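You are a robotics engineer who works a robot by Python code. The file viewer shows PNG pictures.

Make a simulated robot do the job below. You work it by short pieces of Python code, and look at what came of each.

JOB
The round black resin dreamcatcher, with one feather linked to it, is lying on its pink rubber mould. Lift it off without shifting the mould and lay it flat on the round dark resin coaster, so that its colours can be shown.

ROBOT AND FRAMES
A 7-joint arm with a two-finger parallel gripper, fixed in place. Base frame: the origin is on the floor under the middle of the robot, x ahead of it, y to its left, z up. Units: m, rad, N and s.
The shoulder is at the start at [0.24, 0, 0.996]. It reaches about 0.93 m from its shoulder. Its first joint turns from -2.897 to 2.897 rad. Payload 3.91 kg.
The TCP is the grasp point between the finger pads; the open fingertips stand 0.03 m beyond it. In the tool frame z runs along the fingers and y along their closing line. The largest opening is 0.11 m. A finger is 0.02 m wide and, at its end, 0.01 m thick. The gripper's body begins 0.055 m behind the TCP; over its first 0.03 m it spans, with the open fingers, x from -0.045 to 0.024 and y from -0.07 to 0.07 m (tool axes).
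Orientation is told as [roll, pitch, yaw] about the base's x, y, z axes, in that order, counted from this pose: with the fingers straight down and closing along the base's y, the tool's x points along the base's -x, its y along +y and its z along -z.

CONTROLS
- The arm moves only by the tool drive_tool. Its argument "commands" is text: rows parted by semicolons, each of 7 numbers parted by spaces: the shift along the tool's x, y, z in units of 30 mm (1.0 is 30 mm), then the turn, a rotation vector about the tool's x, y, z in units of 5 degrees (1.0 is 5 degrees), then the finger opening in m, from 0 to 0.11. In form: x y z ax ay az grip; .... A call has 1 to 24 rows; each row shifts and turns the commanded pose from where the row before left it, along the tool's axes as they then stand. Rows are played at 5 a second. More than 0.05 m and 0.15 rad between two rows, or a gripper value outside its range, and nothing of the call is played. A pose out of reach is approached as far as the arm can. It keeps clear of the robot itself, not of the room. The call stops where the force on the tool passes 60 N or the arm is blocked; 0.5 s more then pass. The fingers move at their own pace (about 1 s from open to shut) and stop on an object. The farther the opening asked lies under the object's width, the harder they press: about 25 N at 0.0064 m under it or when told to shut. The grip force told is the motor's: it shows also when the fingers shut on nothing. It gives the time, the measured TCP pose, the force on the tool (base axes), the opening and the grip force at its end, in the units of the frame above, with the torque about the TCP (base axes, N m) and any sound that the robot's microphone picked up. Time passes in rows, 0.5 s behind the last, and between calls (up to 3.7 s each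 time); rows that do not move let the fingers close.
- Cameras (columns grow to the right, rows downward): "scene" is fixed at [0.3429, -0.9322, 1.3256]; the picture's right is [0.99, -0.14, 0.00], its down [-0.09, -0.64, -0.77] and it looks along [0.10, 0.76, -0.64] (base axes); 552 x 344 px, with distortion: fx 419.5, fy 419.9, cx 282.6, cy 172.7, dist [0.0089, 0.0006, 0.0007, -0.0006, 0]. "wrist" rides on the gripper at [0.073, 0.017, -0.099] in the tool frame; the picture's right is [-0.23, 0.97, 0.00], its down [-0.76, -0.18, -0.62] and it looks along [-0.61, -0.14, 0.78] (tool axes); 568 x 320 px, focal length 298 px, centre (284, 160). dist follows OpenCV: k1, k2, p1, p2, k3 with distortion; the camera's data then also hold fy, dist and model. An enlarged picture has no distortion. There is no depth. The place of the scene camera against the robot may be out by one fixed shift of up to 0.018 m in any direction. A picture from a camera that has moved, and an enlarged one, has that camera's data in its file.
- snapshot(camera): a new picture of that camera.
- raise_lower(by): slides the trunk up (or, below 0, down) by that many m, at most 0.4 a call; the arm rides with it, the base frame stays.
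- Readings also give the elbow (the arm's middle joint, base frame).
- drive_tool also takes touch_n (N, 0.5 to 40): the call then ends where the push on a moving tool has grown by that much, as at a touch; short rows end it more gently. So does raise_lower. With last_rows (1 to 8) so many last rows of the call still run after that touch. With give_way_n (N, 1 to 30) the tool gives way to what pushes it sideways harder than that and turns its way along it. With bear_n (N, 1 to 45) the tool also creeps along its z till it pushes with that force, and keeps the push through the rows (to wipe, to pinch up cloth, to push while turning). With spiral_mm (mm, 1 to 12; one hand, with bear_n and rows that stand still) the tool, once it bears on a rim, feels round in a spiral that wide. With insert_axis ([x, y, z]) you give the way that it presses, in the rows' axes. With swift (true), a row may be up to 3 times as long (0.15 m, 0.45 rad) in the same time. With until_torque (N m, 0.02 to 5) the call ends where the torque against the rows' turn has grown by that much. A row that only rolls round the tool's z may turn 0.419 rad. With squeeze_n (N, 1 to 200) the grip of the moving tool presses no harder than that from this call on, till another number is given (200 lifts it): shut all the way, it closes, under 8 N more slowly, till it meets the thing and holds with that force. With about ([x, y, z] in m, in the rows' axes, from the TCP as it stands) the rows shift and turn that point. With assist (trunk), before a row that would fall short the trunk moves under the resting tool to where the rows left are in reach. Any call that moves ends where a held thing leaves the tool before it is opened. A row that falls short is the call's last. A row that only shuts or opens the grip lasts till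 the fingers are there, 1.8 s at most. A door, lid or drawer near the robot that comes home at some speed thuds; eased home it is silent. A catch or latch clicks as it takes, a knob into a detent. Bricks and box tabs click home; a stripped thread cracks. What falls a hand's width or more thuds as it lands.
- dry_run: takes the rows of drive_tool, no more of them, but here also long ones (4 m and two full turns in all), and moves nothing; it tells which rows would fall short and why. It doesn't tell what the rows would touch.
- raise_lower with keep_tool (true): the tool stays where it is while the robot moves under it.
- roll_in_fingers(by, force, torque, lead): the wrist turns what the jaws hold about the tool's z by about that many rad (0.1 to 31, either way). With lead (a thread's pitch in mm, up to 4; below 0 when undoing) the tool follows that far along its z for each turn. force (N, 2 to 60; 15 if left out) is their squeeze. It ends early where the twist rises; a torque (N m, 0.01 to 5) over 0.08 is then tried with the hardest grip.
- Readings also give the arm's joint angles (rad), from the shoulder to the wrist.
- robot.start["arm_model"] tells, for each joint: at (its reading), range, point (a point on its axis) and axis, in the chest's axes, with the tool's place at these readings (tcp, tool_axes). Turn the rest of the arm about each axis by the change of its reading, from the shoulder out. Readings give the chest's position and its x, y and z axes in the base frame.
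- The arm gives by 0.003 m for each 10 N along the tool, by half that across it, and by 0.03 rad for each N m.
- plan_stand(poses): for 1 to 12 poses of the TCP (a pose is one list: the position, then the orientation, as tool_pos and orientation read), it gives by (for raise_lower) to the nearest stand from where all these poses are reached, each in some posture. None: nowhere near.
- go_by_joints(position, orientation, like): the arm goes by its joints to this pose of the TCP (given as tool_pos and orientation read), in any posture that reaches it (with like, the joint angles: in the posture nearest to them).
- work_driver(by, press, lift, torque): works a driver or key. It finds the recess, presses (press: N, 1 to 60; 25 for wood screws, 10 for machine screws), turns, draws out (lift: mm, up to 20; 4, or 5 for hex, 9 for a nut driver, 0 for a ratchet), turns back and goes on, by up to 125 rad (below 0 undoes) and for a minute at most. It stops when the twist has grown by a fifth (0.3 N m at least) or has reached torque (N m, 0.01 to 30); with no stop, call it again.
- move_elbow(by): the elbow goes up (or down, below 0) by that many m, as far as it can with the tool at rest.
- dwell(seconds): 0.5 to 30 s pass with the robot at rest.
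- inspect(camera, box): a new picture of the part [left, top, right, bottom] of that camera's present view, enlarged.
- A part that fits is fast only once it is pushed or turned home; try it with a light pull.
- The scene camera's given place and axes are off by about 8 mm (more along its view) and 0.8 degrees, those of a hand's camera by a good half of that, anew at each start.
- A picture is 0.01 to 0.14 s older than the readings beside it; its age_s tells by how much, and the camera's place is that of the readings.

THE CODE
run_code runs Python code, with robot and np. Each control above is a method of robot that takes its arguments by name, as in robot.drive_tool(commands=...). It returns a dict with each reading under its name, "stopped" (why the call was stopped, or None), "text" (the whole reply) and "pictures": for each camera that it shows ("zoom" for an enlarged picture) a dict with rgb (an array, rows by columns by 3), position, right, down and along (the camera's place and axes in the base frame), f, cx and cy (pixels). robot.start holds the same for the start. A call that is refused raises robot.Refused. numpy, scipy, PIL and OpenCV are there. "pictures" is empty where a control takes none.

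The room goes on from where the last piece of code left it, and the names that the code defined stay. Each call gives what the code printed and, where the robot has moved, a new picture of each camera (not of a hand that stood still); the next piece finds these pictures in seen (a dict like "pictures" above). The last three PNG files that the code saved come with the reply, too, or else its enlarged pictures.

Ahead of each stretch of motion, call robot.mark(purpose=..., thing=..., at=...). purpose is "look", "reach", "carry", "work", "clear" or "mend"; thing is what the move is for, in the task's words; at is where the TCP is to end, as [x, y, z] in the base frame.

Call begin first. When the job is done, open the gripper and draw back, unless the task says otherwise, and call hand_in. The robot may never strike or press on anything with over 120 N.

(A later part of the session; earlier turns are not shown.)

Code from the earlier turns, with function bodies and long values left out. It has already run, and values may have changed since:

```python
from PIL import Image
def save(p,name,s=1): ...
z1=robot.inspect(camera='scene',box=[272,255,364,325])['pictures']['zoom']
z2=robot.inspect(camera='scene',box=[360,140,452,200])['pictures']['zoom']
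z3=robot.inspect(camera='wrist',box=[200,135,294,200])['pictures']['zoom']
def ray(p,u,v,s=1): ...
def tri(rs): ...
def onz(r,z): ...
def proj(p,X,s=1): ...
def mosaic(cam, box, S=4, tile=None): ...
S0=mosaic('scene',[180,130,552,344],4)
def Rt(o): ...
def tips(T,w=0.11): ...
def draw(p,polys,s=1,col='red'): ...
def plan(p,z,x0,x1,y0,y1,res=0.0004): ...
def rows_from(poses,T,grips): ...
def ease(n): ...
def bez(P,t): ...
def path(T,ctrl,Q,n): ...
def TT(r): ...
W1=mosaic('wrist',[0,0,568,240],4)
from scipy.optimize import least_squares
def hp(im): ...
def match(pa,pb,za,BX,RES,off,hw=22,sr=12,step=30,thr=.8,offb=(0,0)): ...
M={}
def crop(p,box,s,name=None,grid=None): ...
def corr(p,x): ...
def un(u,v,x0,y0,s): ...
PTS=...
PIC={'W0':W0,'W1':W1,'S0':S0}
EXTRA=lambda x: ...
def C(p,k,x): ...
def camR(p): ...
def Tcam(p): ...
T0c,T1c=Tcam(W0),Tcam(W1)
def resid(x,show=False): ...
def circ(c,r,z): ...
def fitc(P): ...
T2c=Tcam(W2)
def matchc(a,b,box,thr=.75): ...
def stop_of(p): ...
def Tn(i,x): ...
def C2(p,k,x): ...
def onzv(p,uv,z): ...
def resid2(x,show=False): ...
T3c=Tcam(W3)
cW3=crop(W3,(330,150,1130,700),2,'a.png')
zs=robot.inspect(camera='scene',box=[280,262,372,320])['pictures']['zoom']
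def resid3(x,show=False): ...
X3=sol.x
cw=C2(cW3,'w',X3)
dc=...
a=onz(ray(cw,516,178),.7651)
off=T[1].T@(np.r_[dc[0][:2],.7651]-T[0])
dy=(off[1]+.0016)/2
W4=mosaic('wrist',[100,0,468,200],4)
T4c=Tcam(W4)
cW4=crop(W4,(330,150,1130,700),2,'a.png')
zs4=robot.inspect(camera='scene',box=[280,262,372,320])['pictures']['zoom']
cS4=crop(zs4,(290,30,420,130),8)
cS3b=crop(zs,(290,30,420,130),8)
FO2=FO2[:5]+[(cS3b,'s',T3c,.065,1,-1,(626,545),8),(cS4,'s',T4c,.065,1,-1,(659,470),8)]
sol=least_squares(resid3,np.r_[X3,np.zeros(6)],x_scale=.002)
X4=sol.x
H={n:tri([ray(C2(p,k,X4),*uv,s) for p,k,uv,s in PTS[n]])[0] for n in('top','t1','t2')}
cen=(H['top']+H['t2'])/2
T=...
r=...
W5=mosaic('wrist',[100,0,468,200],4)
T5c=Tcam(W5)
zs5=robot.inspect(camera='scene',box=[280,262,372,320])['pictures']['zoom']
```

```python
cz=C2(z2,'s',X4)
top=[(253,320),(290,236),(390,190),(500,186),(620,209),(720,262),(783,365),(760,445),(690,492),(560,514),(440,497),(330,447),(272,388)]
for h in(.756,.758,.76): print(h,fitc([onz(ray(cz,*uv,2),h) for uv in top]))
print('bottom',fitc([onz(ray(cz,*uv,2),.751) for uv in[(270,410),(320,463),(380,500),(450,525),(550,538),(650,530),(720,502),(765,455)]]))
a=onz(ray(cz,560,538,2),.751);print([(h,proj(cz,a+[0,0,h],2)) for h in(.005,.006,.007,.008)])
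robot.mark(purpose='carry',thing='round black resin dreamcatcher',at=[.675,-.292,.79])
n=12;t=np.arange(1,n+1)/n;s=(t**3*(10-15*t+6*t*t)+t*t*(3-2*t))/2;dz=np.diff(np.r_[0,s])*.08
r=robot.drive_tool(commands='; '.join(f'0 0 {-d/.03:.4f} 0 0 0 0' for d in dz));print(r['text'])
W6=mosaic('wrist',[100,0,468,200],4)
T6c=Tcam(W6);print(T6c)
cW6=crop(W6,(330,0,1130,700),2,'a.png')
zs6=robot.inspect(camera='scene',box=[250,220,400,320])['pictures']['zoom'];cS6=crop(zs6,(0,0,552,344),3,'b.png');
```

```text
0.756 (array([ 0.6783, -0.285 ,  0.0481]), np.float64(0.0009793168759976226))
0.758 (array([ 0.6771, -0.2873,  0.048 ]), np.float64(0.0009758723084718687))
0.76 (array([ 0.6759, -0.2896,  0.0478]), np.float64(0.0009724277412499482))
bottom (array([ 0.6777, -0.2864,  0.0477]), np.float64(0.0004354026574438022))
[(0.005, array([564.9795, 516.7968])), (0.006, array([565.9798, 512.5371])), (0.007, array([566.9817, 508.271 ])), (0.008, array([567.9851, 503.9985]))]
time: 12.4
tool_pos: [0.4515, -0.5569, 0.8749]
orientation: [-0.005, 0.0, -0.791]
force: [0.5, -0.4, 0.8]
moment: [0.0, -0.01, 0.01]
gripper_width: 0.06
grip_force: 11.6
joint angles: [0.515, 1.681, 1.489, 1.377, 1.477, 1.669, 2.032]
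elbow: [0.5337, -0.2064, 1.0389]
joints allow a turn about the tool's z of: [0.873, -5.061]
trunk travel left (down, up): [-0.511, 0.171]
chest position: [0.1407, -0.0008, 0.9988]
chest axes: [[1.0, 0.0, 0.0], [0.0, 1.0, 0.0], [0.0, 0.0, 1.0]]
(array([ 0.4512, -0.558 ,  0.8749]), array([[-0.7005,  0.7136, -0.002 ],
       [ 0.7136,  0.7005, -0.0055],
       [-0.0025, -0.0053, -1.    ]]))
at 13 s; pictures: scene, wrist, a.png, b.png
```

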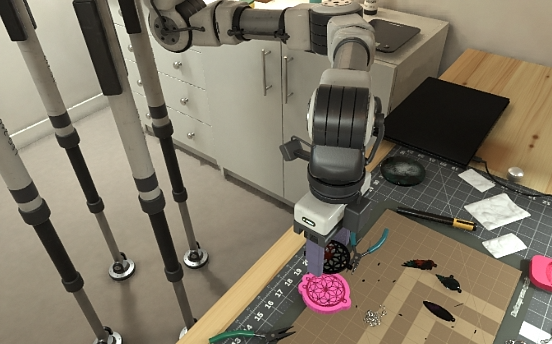

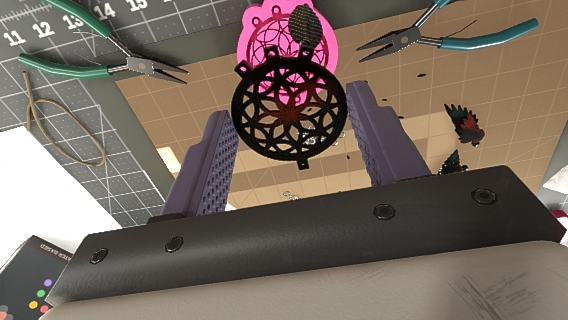

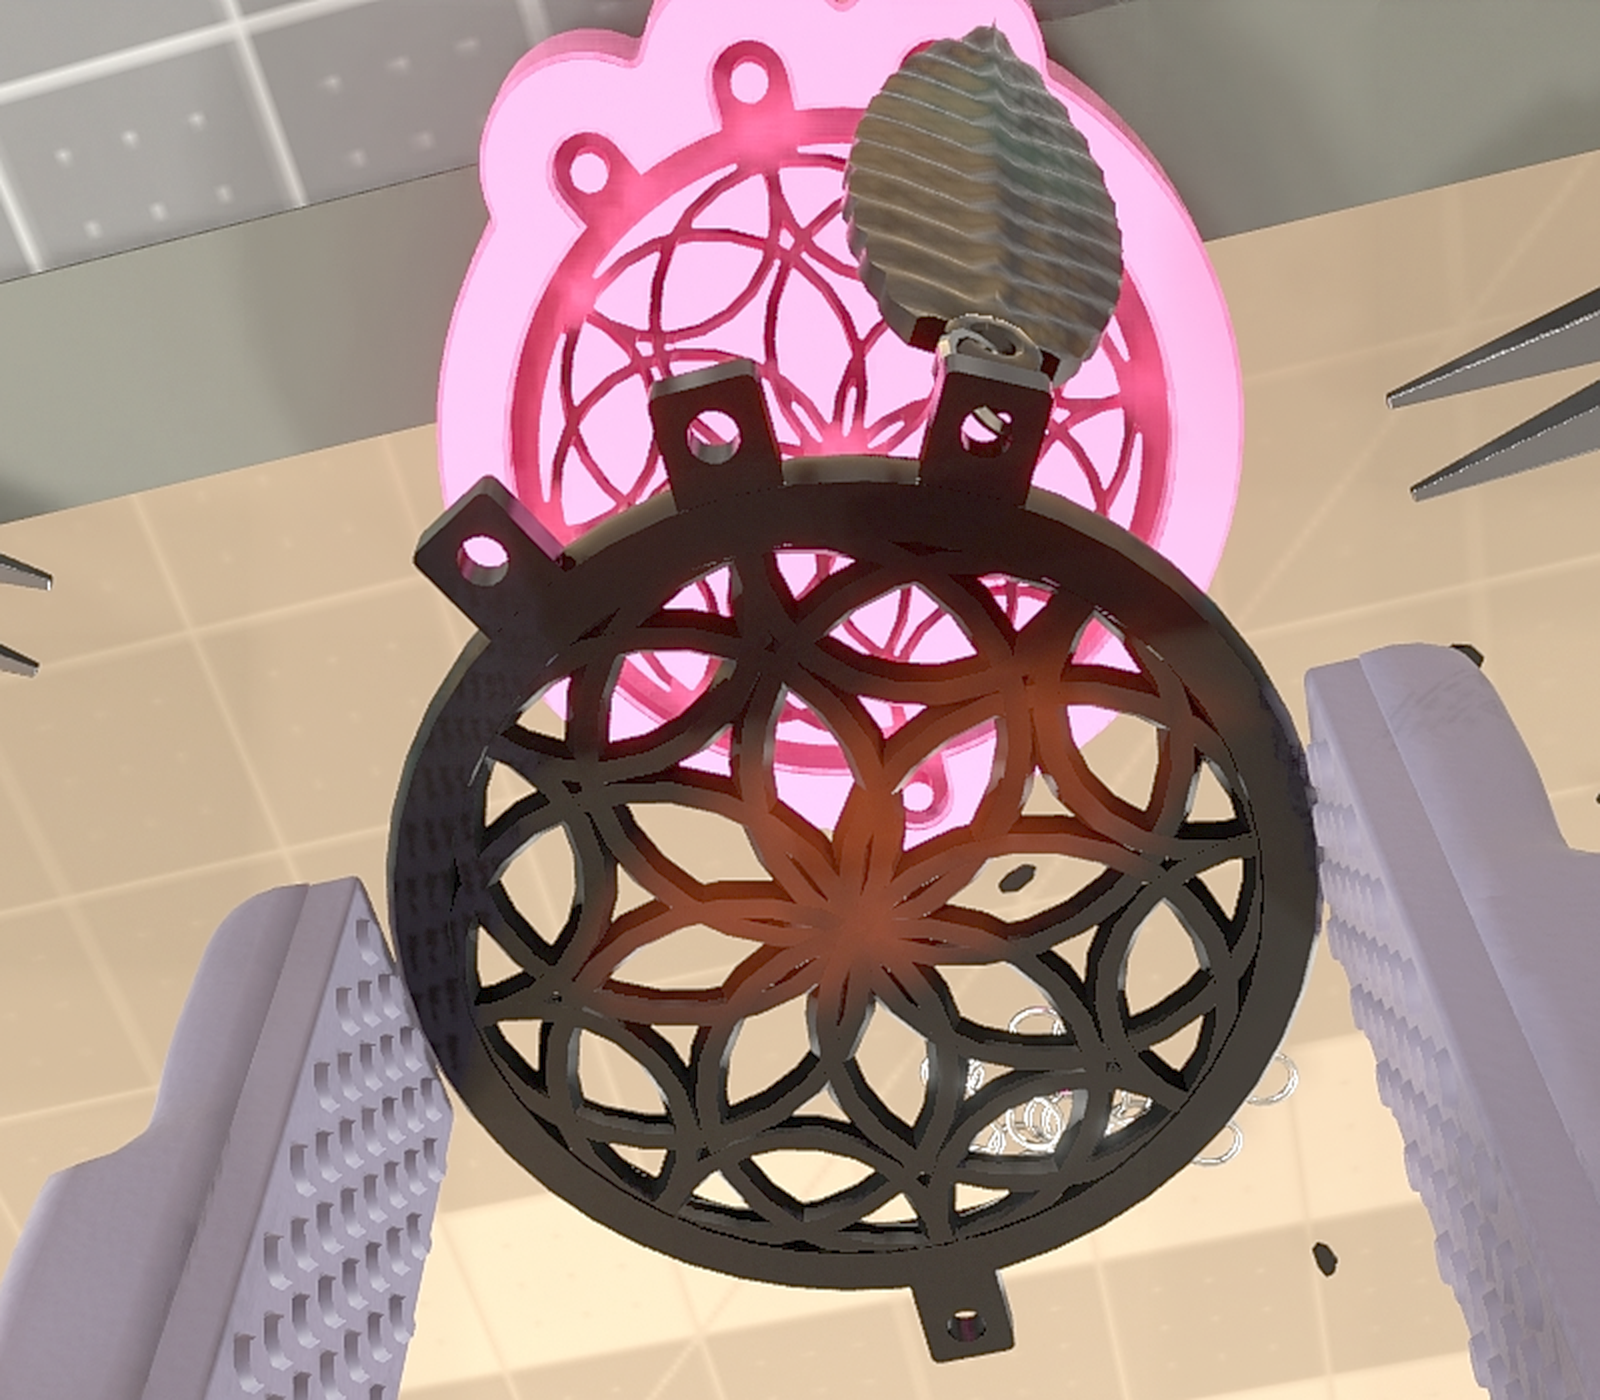

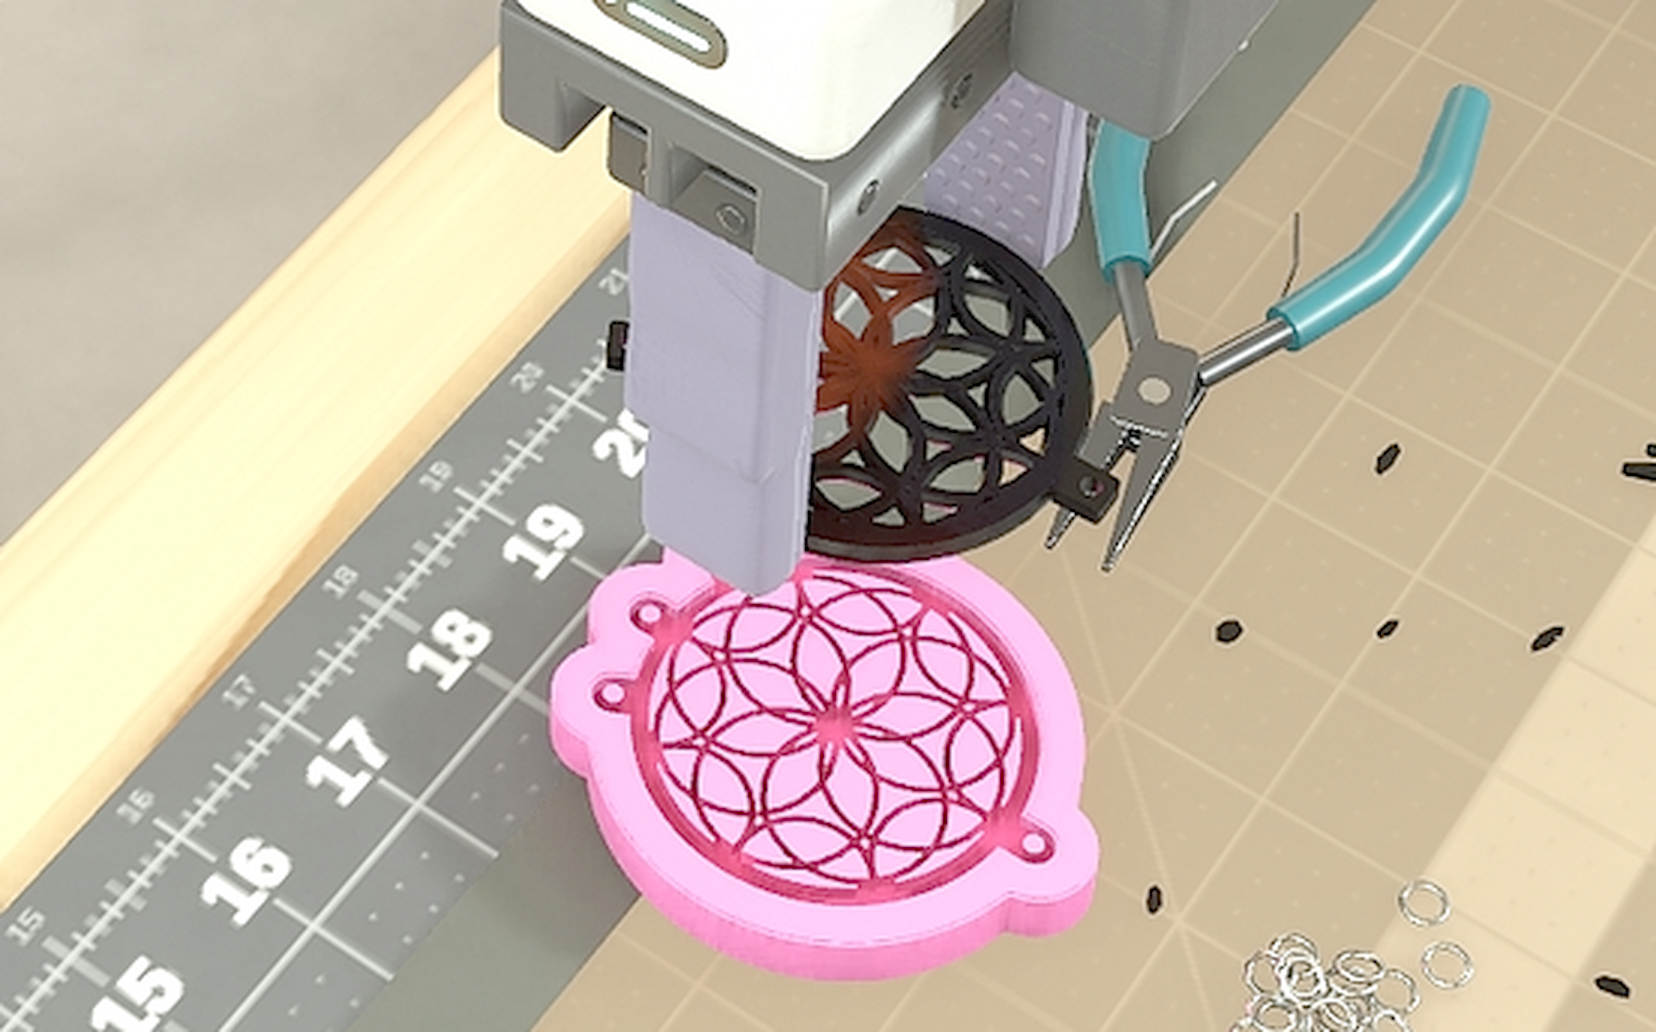

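```python
a=tri([ray(C2(z1,'s',X4),220,200,2),ray(C2(z3,'w',X4),630,66,2)]);b=tri([ray(C2(z1,'s',X4),507,140,2),ray(C2(z3,'w',X4),735,297,2)])
print(a,b,np.linalg.norm(a[0]-b[0]))
def toolray(p,T,u,v):
    o,d=ray(corr(p,X4[:6]),u,v);return T[1].T@(o-T[0]),T[1].T@d
for n,uv in(('t3',(987,434)),('t2',(714,437)),('top',(966,1326))): print(n,onz(toolray(cW6,T6c,*uv),.028))
print('eye',onz(toolray(cW6,T6c,992,340),.036))
for z in(.075,.08,.085,.09): print('tip',onz(toolray(cW6,T6c,995,28),z))
cc=np.array([.6775,-.2868]);yaw2=np.radians(40);Q2=Rt([0,0,yaw2]);ex=Q2[:,0];ey=Q2[:,1]
Sc=C2(S0,'s',X4)
c3=np.r_[cc,.7515]
draw(Sc,[circ(cc,.048,.7575),circ(cc,.03,.76),np.array([c3+ex*.03+ey*.016,c3+ex*.085+ey*.016]),circ(c3+ex*.105+ey*.016,.004,.7515)],col='yellow').crop((550,0,1150,420)).resize((1200,840)).save('a.png')
goal=np.r_[cc,.862]+ex*.085
P=path(T6c,[(T6c[0]+goal)/2+[0,0,.02],goal],Q2,18)
cmd=rows_from(P,T6c,[0]*18)
print(goal,robot.dry_run(commands=rows_from(P+[(np.r_[cc,.787],Q2),(np.r_[cc,.92],Q2)],T6c,[0]*20))['text'])
```

```text
(array([ 0.3909, -0.5212,  0.7631]), [np.float64(1.7964533686052544e-05), np.float64(1.7964533686085412e-05)]) (array([ 0.4393, -0.5173,  0.7646]), [np.float64(0.00016244727823853705), np.float64(0.00016244727823863024)]) 0.048552677531196076
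t3 [0.0294 0.0144 0.028 ]
t2 [ 0.0328 -0.0008  0.028 ]
top [-0.0351  0.0009  0.028 ]
eye [0.032  0.0157 0.036 ]
tip [0.0406 0.02   0.075 ]
tip [0.0396 0.0202 0.08  ]
tip [0.0386 0.0203 0.085 ]
tip [0.0376 0.0204 0.09  ]
[ 0.6124 -0.3414  0.862 ] every row is in reach
at 13 s; pictures: scene, wrist, a.png
```

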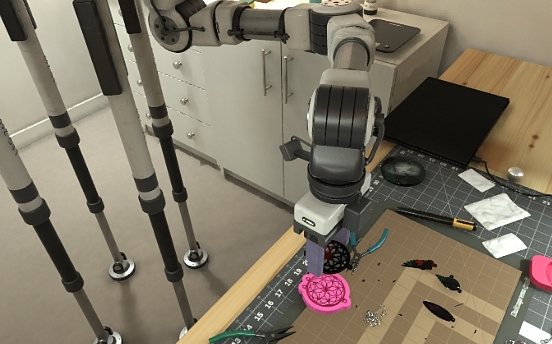

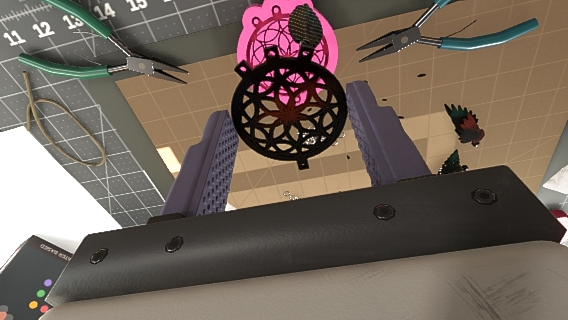

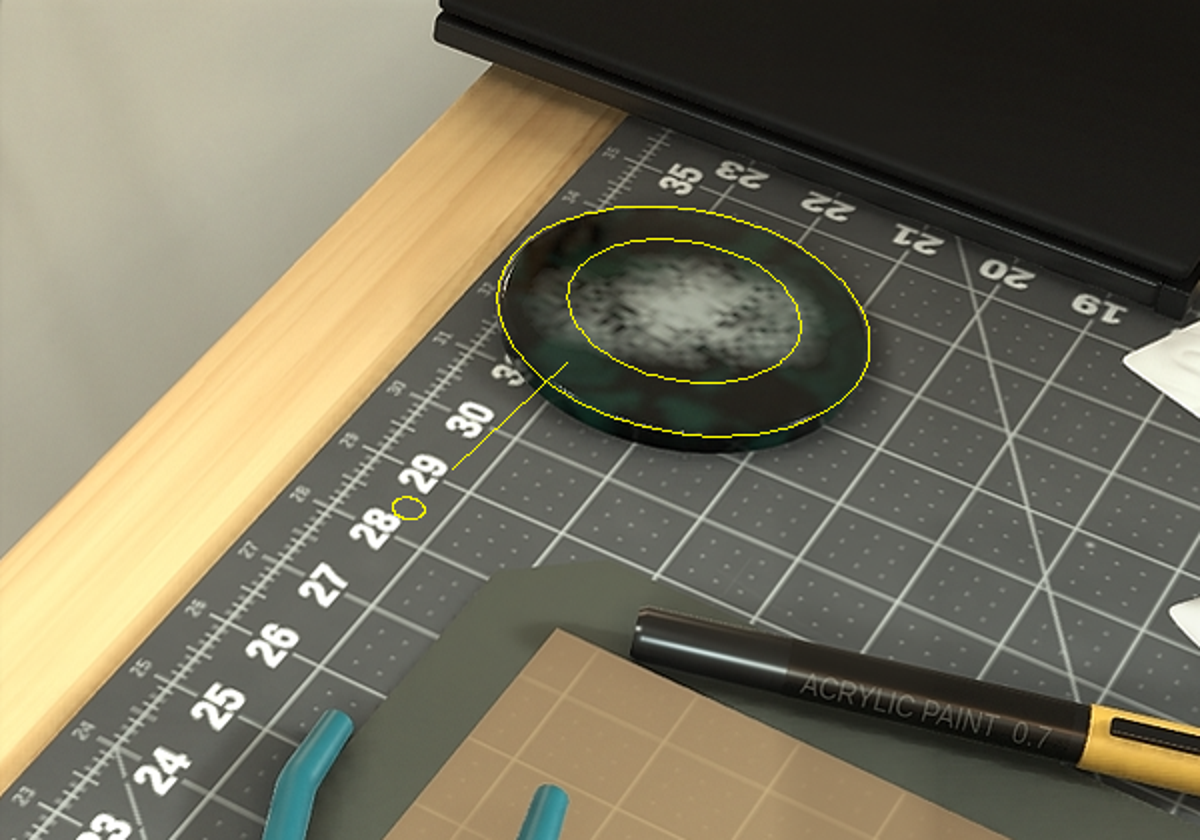

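```python
robot.mark(purpose='carry',thing='round black resin dreamcatcher',at=[.6775,-.2868,.7885])
goal=np.r_[cc,.85]+ex*.078
P=path(T6c,[np.r_[(T6c[0]*.35+goal*.65)[:2],.89],goal],Q2,18)
r=robot.drive_tool(commands=rows_from(P,T6c,[0]*18));print(r['text'])
W7=mosaic('wrist',[60,0,508,240],4)
T7c=Tcam(W7);print(T7c)
save(W7,'a.png')
zs7=robot.inspect(camera='scene',box=[320,120,458,206])['pictures']['zoom'];cS7=crop(zs7,(0,0,552,344),3,'b.png');
```

```text
time: 15.3
tool_pos: [0.5415, -0.4349, 0.8767]
orientation: [0.005, -0.003, 0.026]
force: [0.3, -0.4, -0.6]
moment: [0.0, -0.02, -0.02]
gripper_width: 0.0434
grip_force: 0.1
joint angles: [0.124, 1.686, 1.461, 1.667, 1.445, 1.674, 1.311]
elbow: [0.5905, -0.0803, 1.0421]
joints allow a turn about the tool's z of: [1.571, -4.363]
trunk travel left (down, up): [-0.512, 0.17]
chest position: [0.1407, -0.0009, 0.9987]
chest axes: [[1.0, 0.0001, 0.0001], [-0.0001, 1.0, 0.0001], [-0.0001, -0.0001, 1.0]]
stopped in row 10: the held thing left the tool; the commanded pose is now the measured one
(array([ 0.5428, -0.4339,  0.8761]), array([[-0.9996, -0.0261,  0.0046],
       [-0.0261,  0.9997,  0.0041],
       [-0.0047,  0.004 , -1.    ]]))
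at 17 s; pictures: scene, wrist, a.png, b.png
```

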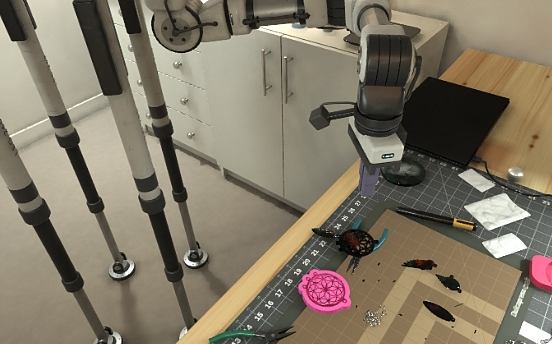

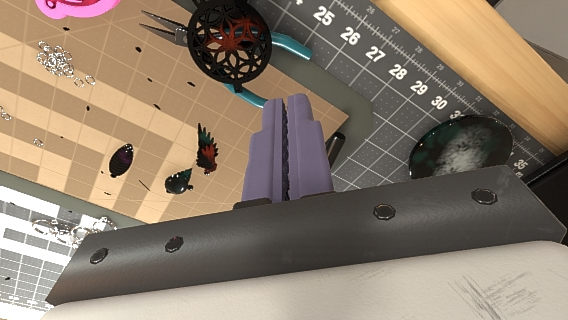

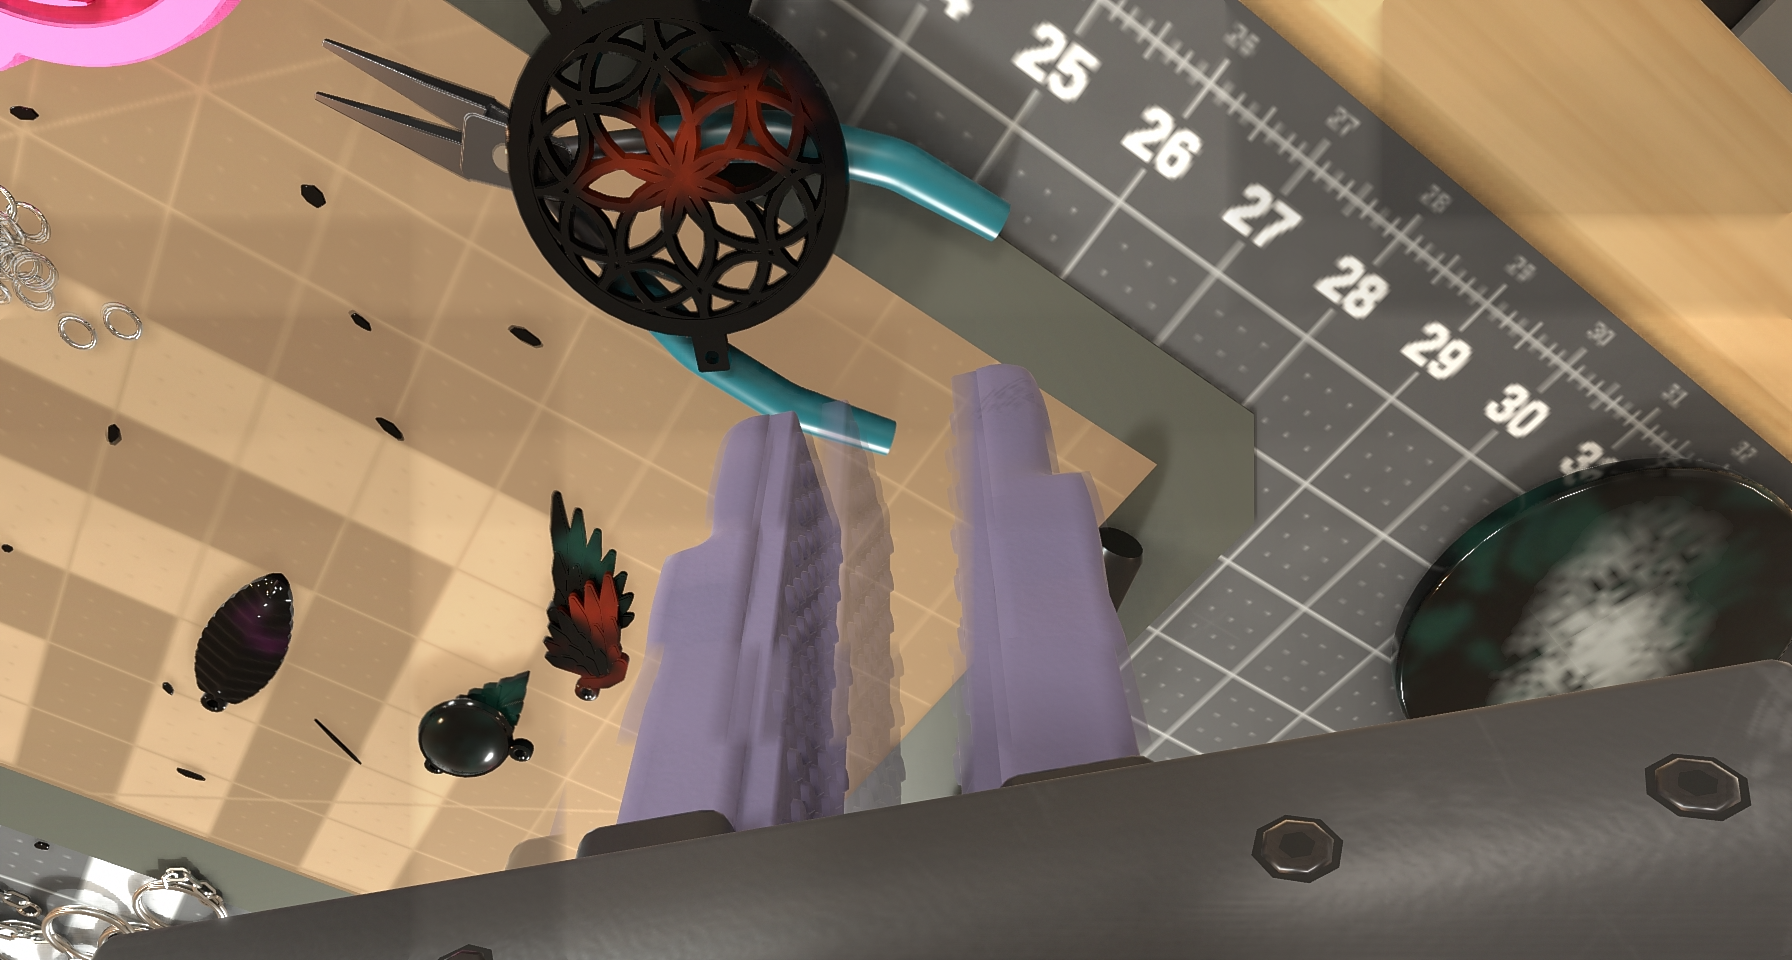

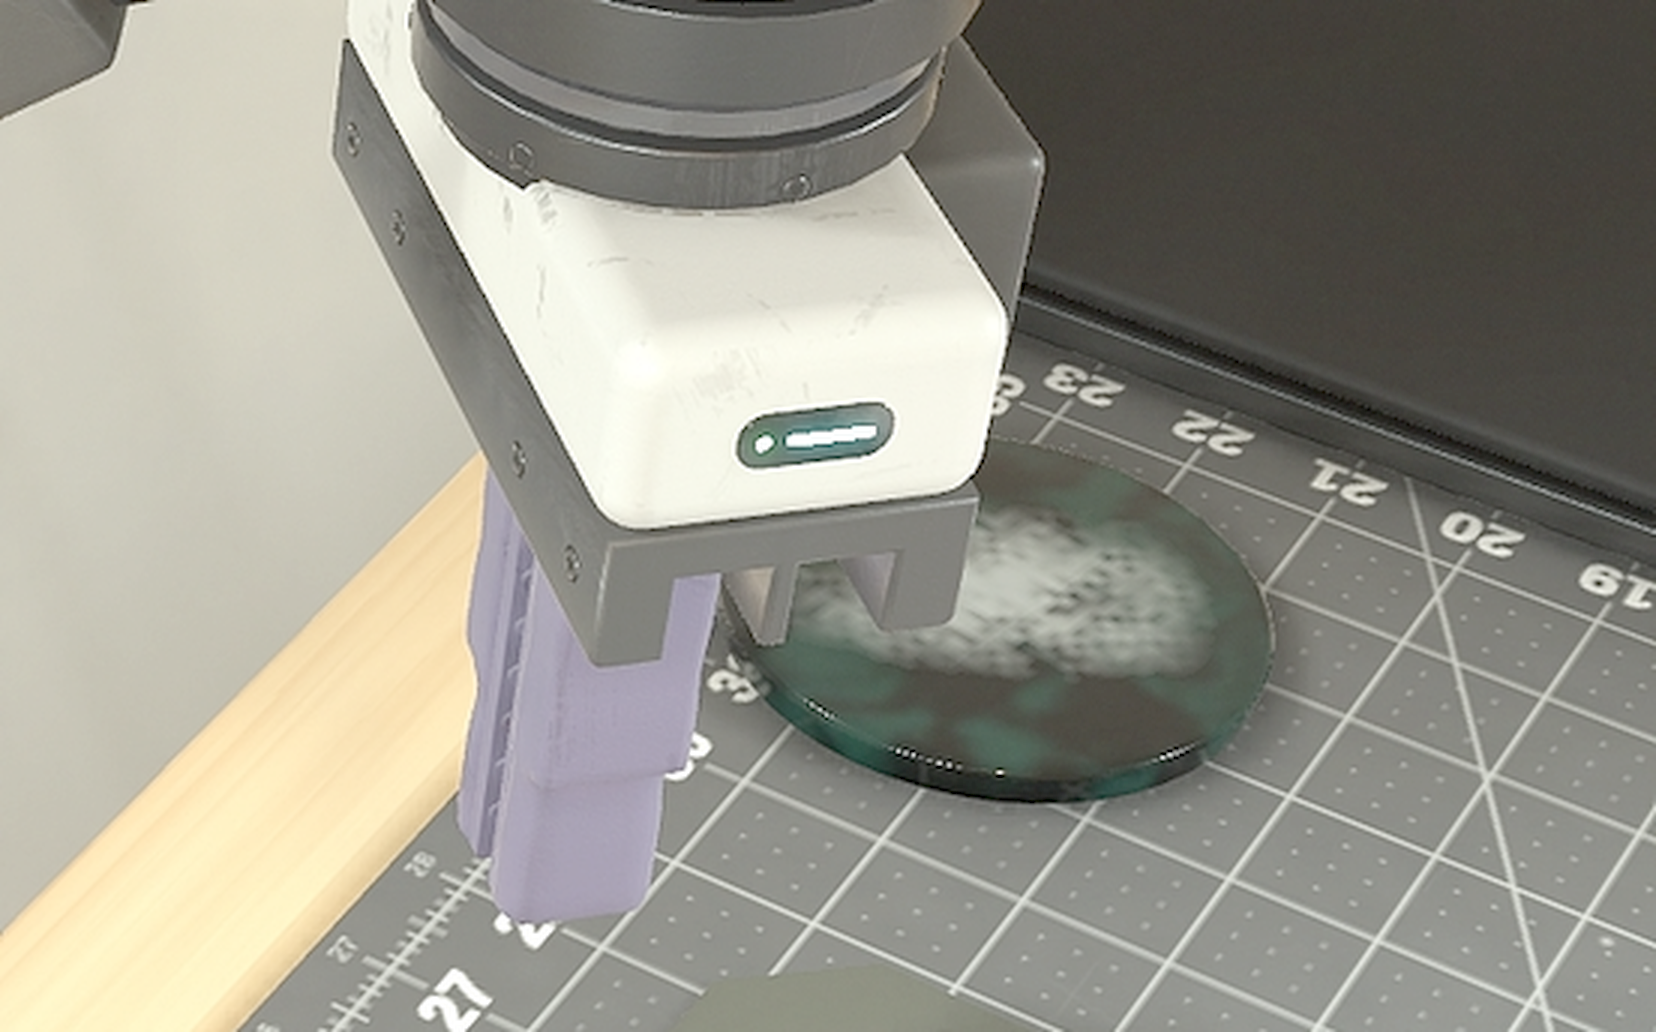

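```python
W7=mosaic('wrist',[0,0,568,240],4);T7c=Tcam(W7);print(T7c)
S7=mosaic('scene',[180,130,552,344],4)
zs7=robot.inspect(camera='scene',box=[304,215,396,273])['pictures']['zoom'];cS7=crop(zs7,(0,0,552,344),3,'b.png')
cW7=crop(W7,(540,0,1300,480),2,'a.png')
save(S7,'c.png')
```

```text
(array([ 0.5428, -0.4339,  0.8761]), array([[-0.9996, -0.0261,  0.0046],
       [-0.0261,  0.9997,  0.0041],
       [-0.0047,  0.004 , -1.    ]]))
at 17 s; pictures: b.png, a.png, c.png
```

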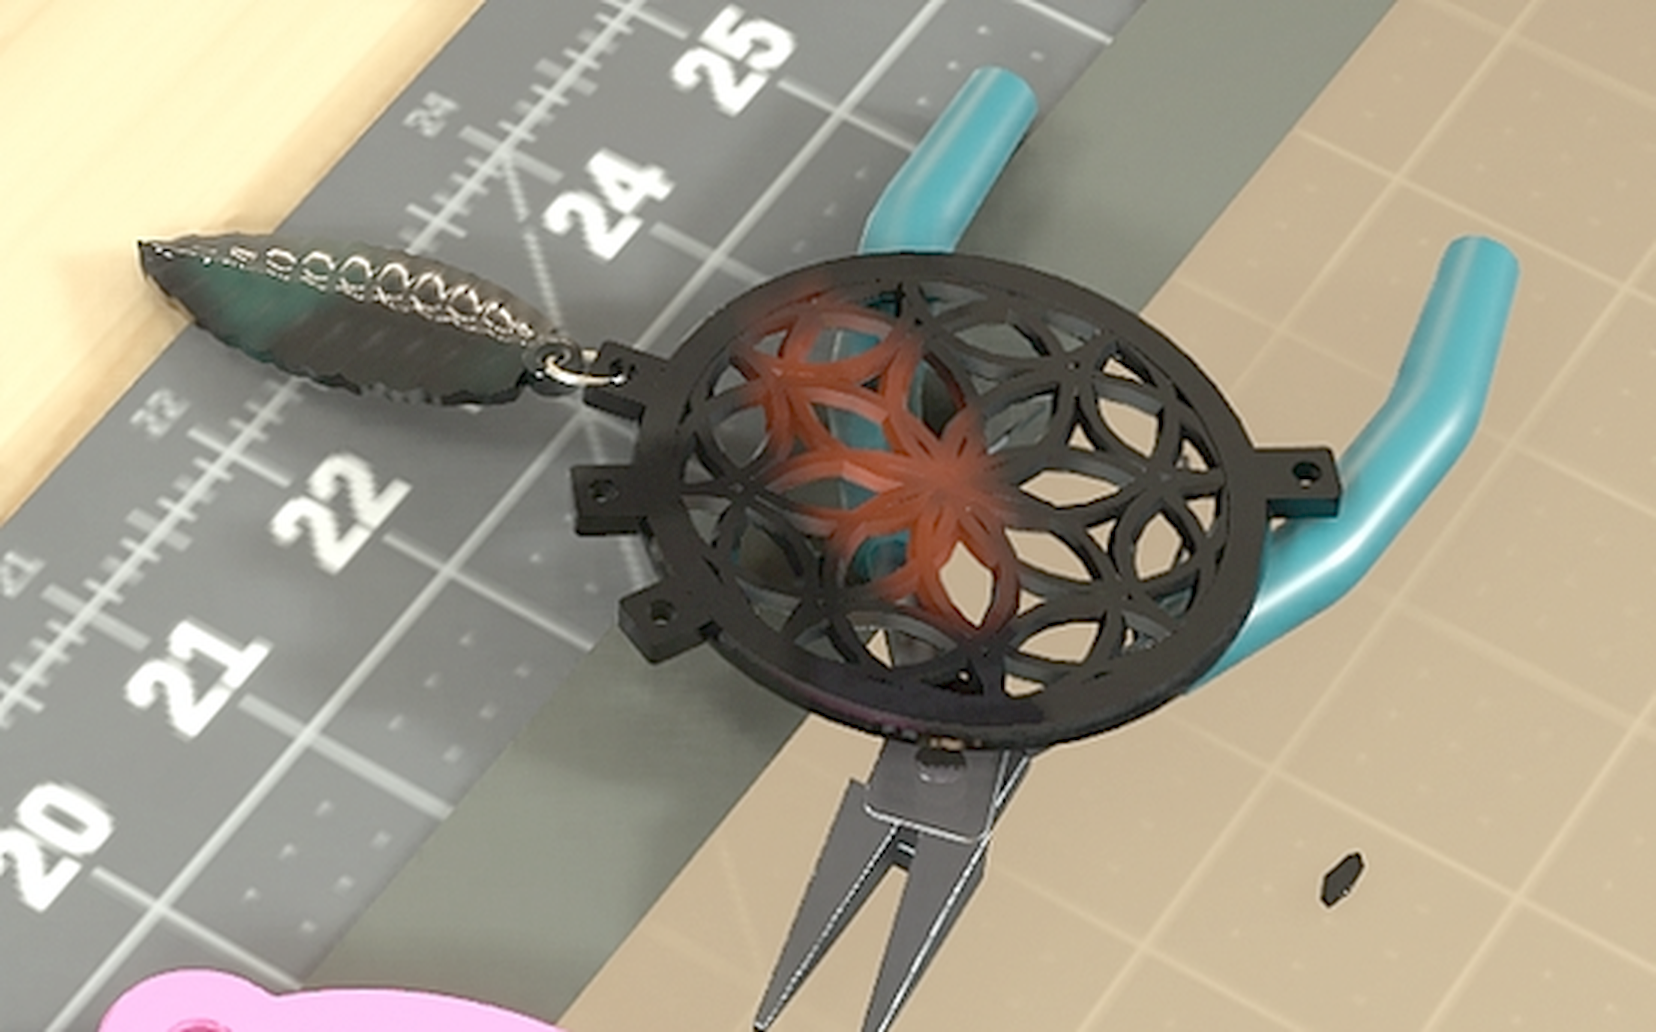

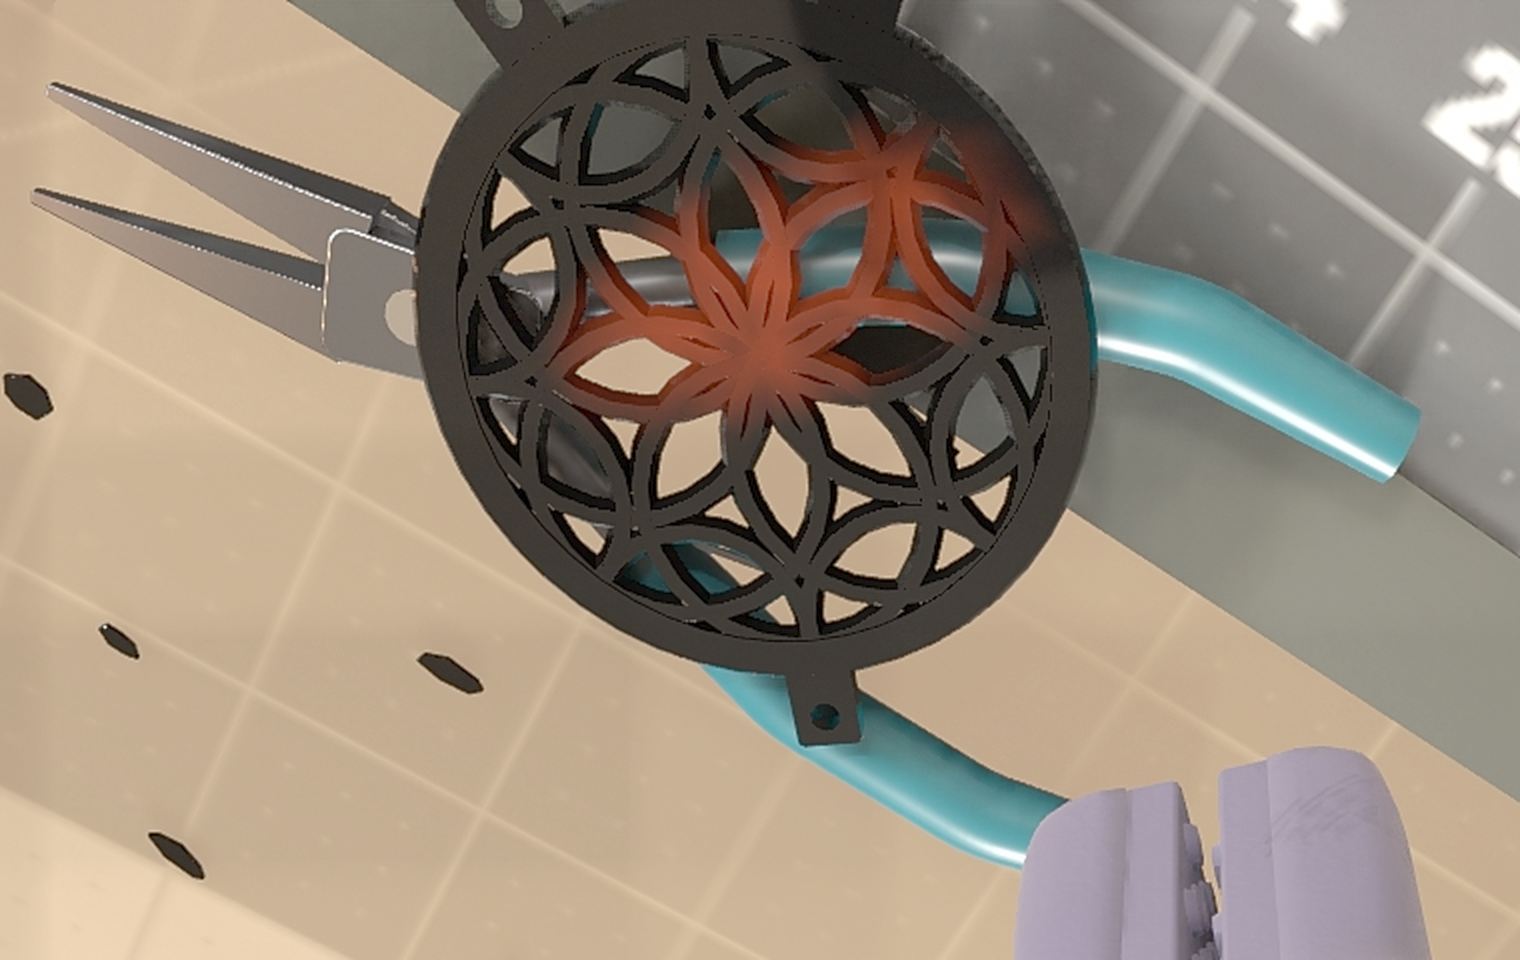

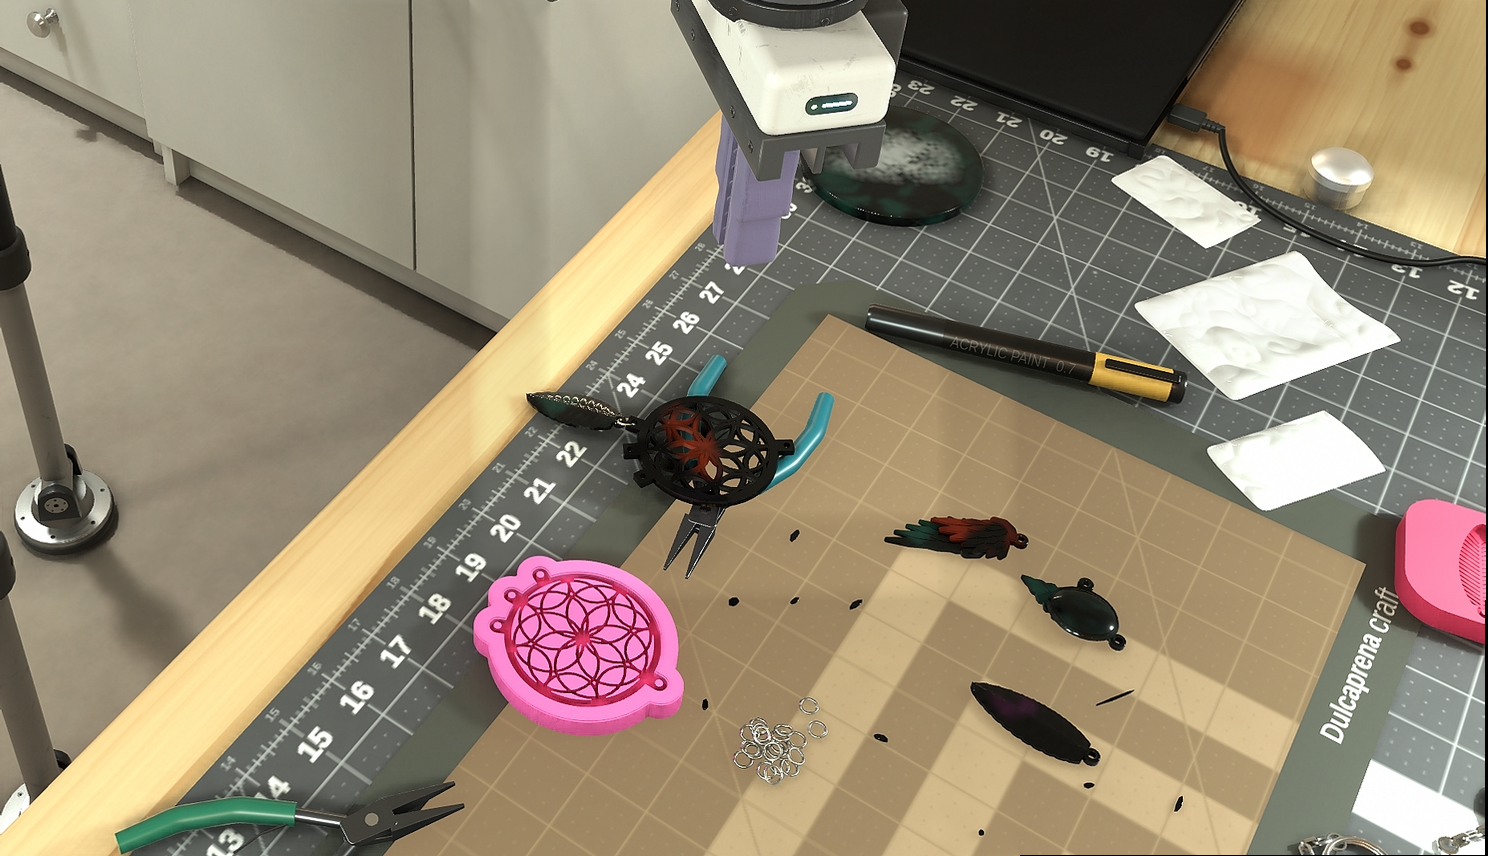

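```python
STOPS=[T0c,T1c,T2c,T3c,T4c,T7c];PIC['W7']=W7;PIC['S7']=S7
X=X4[:17]
for b in('W1','S7','W0'): M['W7',b]=matchc('W7',b,(.42,.85,-.7,-.25))
print({k:len(v) for k,v in M.items() if k[0]=='W7'})
sol=least_squares(resid3,np.r_[X4,np.zeros(6)],x_scale=.002);X7=sol.x
resid3(X7,True);print(X7[:18],X7[-6:])
w7=C2(cW7,'w',X7);s7=C2(cS7,'s',X7)
pp={'n0':((710,113),(735,490)),'n1':((891,173),(778,372)),'n2':((986,341),(912,322)),'n3':((939,506),(1070,367)),'n4':((799,580),(1161,482)),'n5':((636,531),(1121,605)),'n7':((560,205),(815,605)),'t1':((504,10),(660,614)),'top':((825,717),(1306,473)),'c':((766,355),(941,484))}
N={k:tri([ray(w7,*a),ray(s7,*b)]) for k,(a,b) in pp.items()}
for k,v in N.items(): print(k,v[0],round(v[1][0]*1e3,2))
print('rivet',tri([ray(w7,408,317),ray(s7,941,762)]))
print('box corner',tri([ray(w7,335,233),ray(s7,868,805)]),tri([ray(w7,330,355),ray(s7,988,835)]))
print('handle end',tri([ray(w7,1403,445),ray(s7,1005,85)]))
A=np.array([v[0] for v in N.values()]);c0=A.mean(0);pl_=np.linalg.lstsq(np.c_[A[:,:2]-c0[:2],np.ones(len(A))],A[:,2],rcond=None)[0];print(pl_)
B=(.44,.60,-.54,-.38)
pa=plan(C2(W7,'w',X7),.762,*B,.0002);pb=plan(C2(S7,'s',X7),.762,*B,.0002);pc=plan(C2(S0,'s',X7),.758,*B,.0002);pd=plan(C2(W1,'w',X7),.758,*B,.0002)
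Image.fromarray(np.vstack([np.hstack([pa,pb]),np.hstack([pc,pd])])).save('a.png')
```

```text
{('W7', 'W1'): 52, ('W7', 'S7'): 207, ('W7', 'W0'): 18}
finger 1 s [-0.8867 -1.6221]
finger 1 s [6.794  0.8463]
finger 0 s [-0.2456  0.4796]
finger 0 s [-2.1961 -1.2738]
finger 2 s [-0.1743 -1.7642]
finger 3 s [3.4628 1.162 ]
finger 4 s [ 1.0267 -1.46  ]
top [ 0.4752 -0.581   0.7653] [0.1304 0.0612 0.0633 0.0143 0.0329 0.0401]
t1 [ 0.419  -0.5461  0.7654] [0.0158 0.0334 0.0176 0.0132 0.0242 0.0278]
t2 [ 0.4272 -0.5329  0.7652] [0.0559 0.0494 0.1062 0.0381 0.029  0.0629]
[-0.0028  0.0036 -0.0094  0.0021  0.0032  0.0036 -0.0039  0.0027 -0.0012
  0.0041 -0.0076  0.0128  0.7518  0.0098  0.03    0.0016  0.0037  0.0016] [-0.0001  0.0002 -0.0001  0.0001  0.0003  0.0005]
n0 [ 0.5042 -0.4693  0.7643] 0.14
n1 [ 0.5119 -0.4556  0.7646] 0.02
n2 [ 0.5269 -0.4511  0.7646] 0.29
n3 [ 0.5405 -0.4592  0.7647] 0.26
n4 [ 0.5451 -0.4743  0.7641] 0.13
n5 [ 0.5373 -0.4881  0.7635] 0.37
n7 [ 0.5083 -0.4844  0.7643] 0.35
t1 [ 0.4932 -0.4834  0.7644] 0.14
top [ 0.5589 -0.4759  0.7647] 0.07
c [ 0.5243 -0.471   0.7636] 0.26
rivet (array([ 0.5156, -0.5022,  0.7613]), [np.float64(6.346520443752332e-05), np.float64(6.346520443762231e-05)])
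box corner (array([ 0.5076, -0.5057,  0.7609]), [np.float64(6.700586531485421e-05), np.float64(6.700586531500543e-05)]) (array([ 0.5176, -0.5107,  0.7607]), [np.float64(0.00022480858709912906), np.float64(0.00022480858709894203)])
handle end (array([ 0.5465, -0.4157,  0.7584]), [np.float64(0.0002836085977321586), np.float64(0.000283608597732139)])
[-0.001   0.0182  0.7643]
at 17 s; pictures: a.png
```

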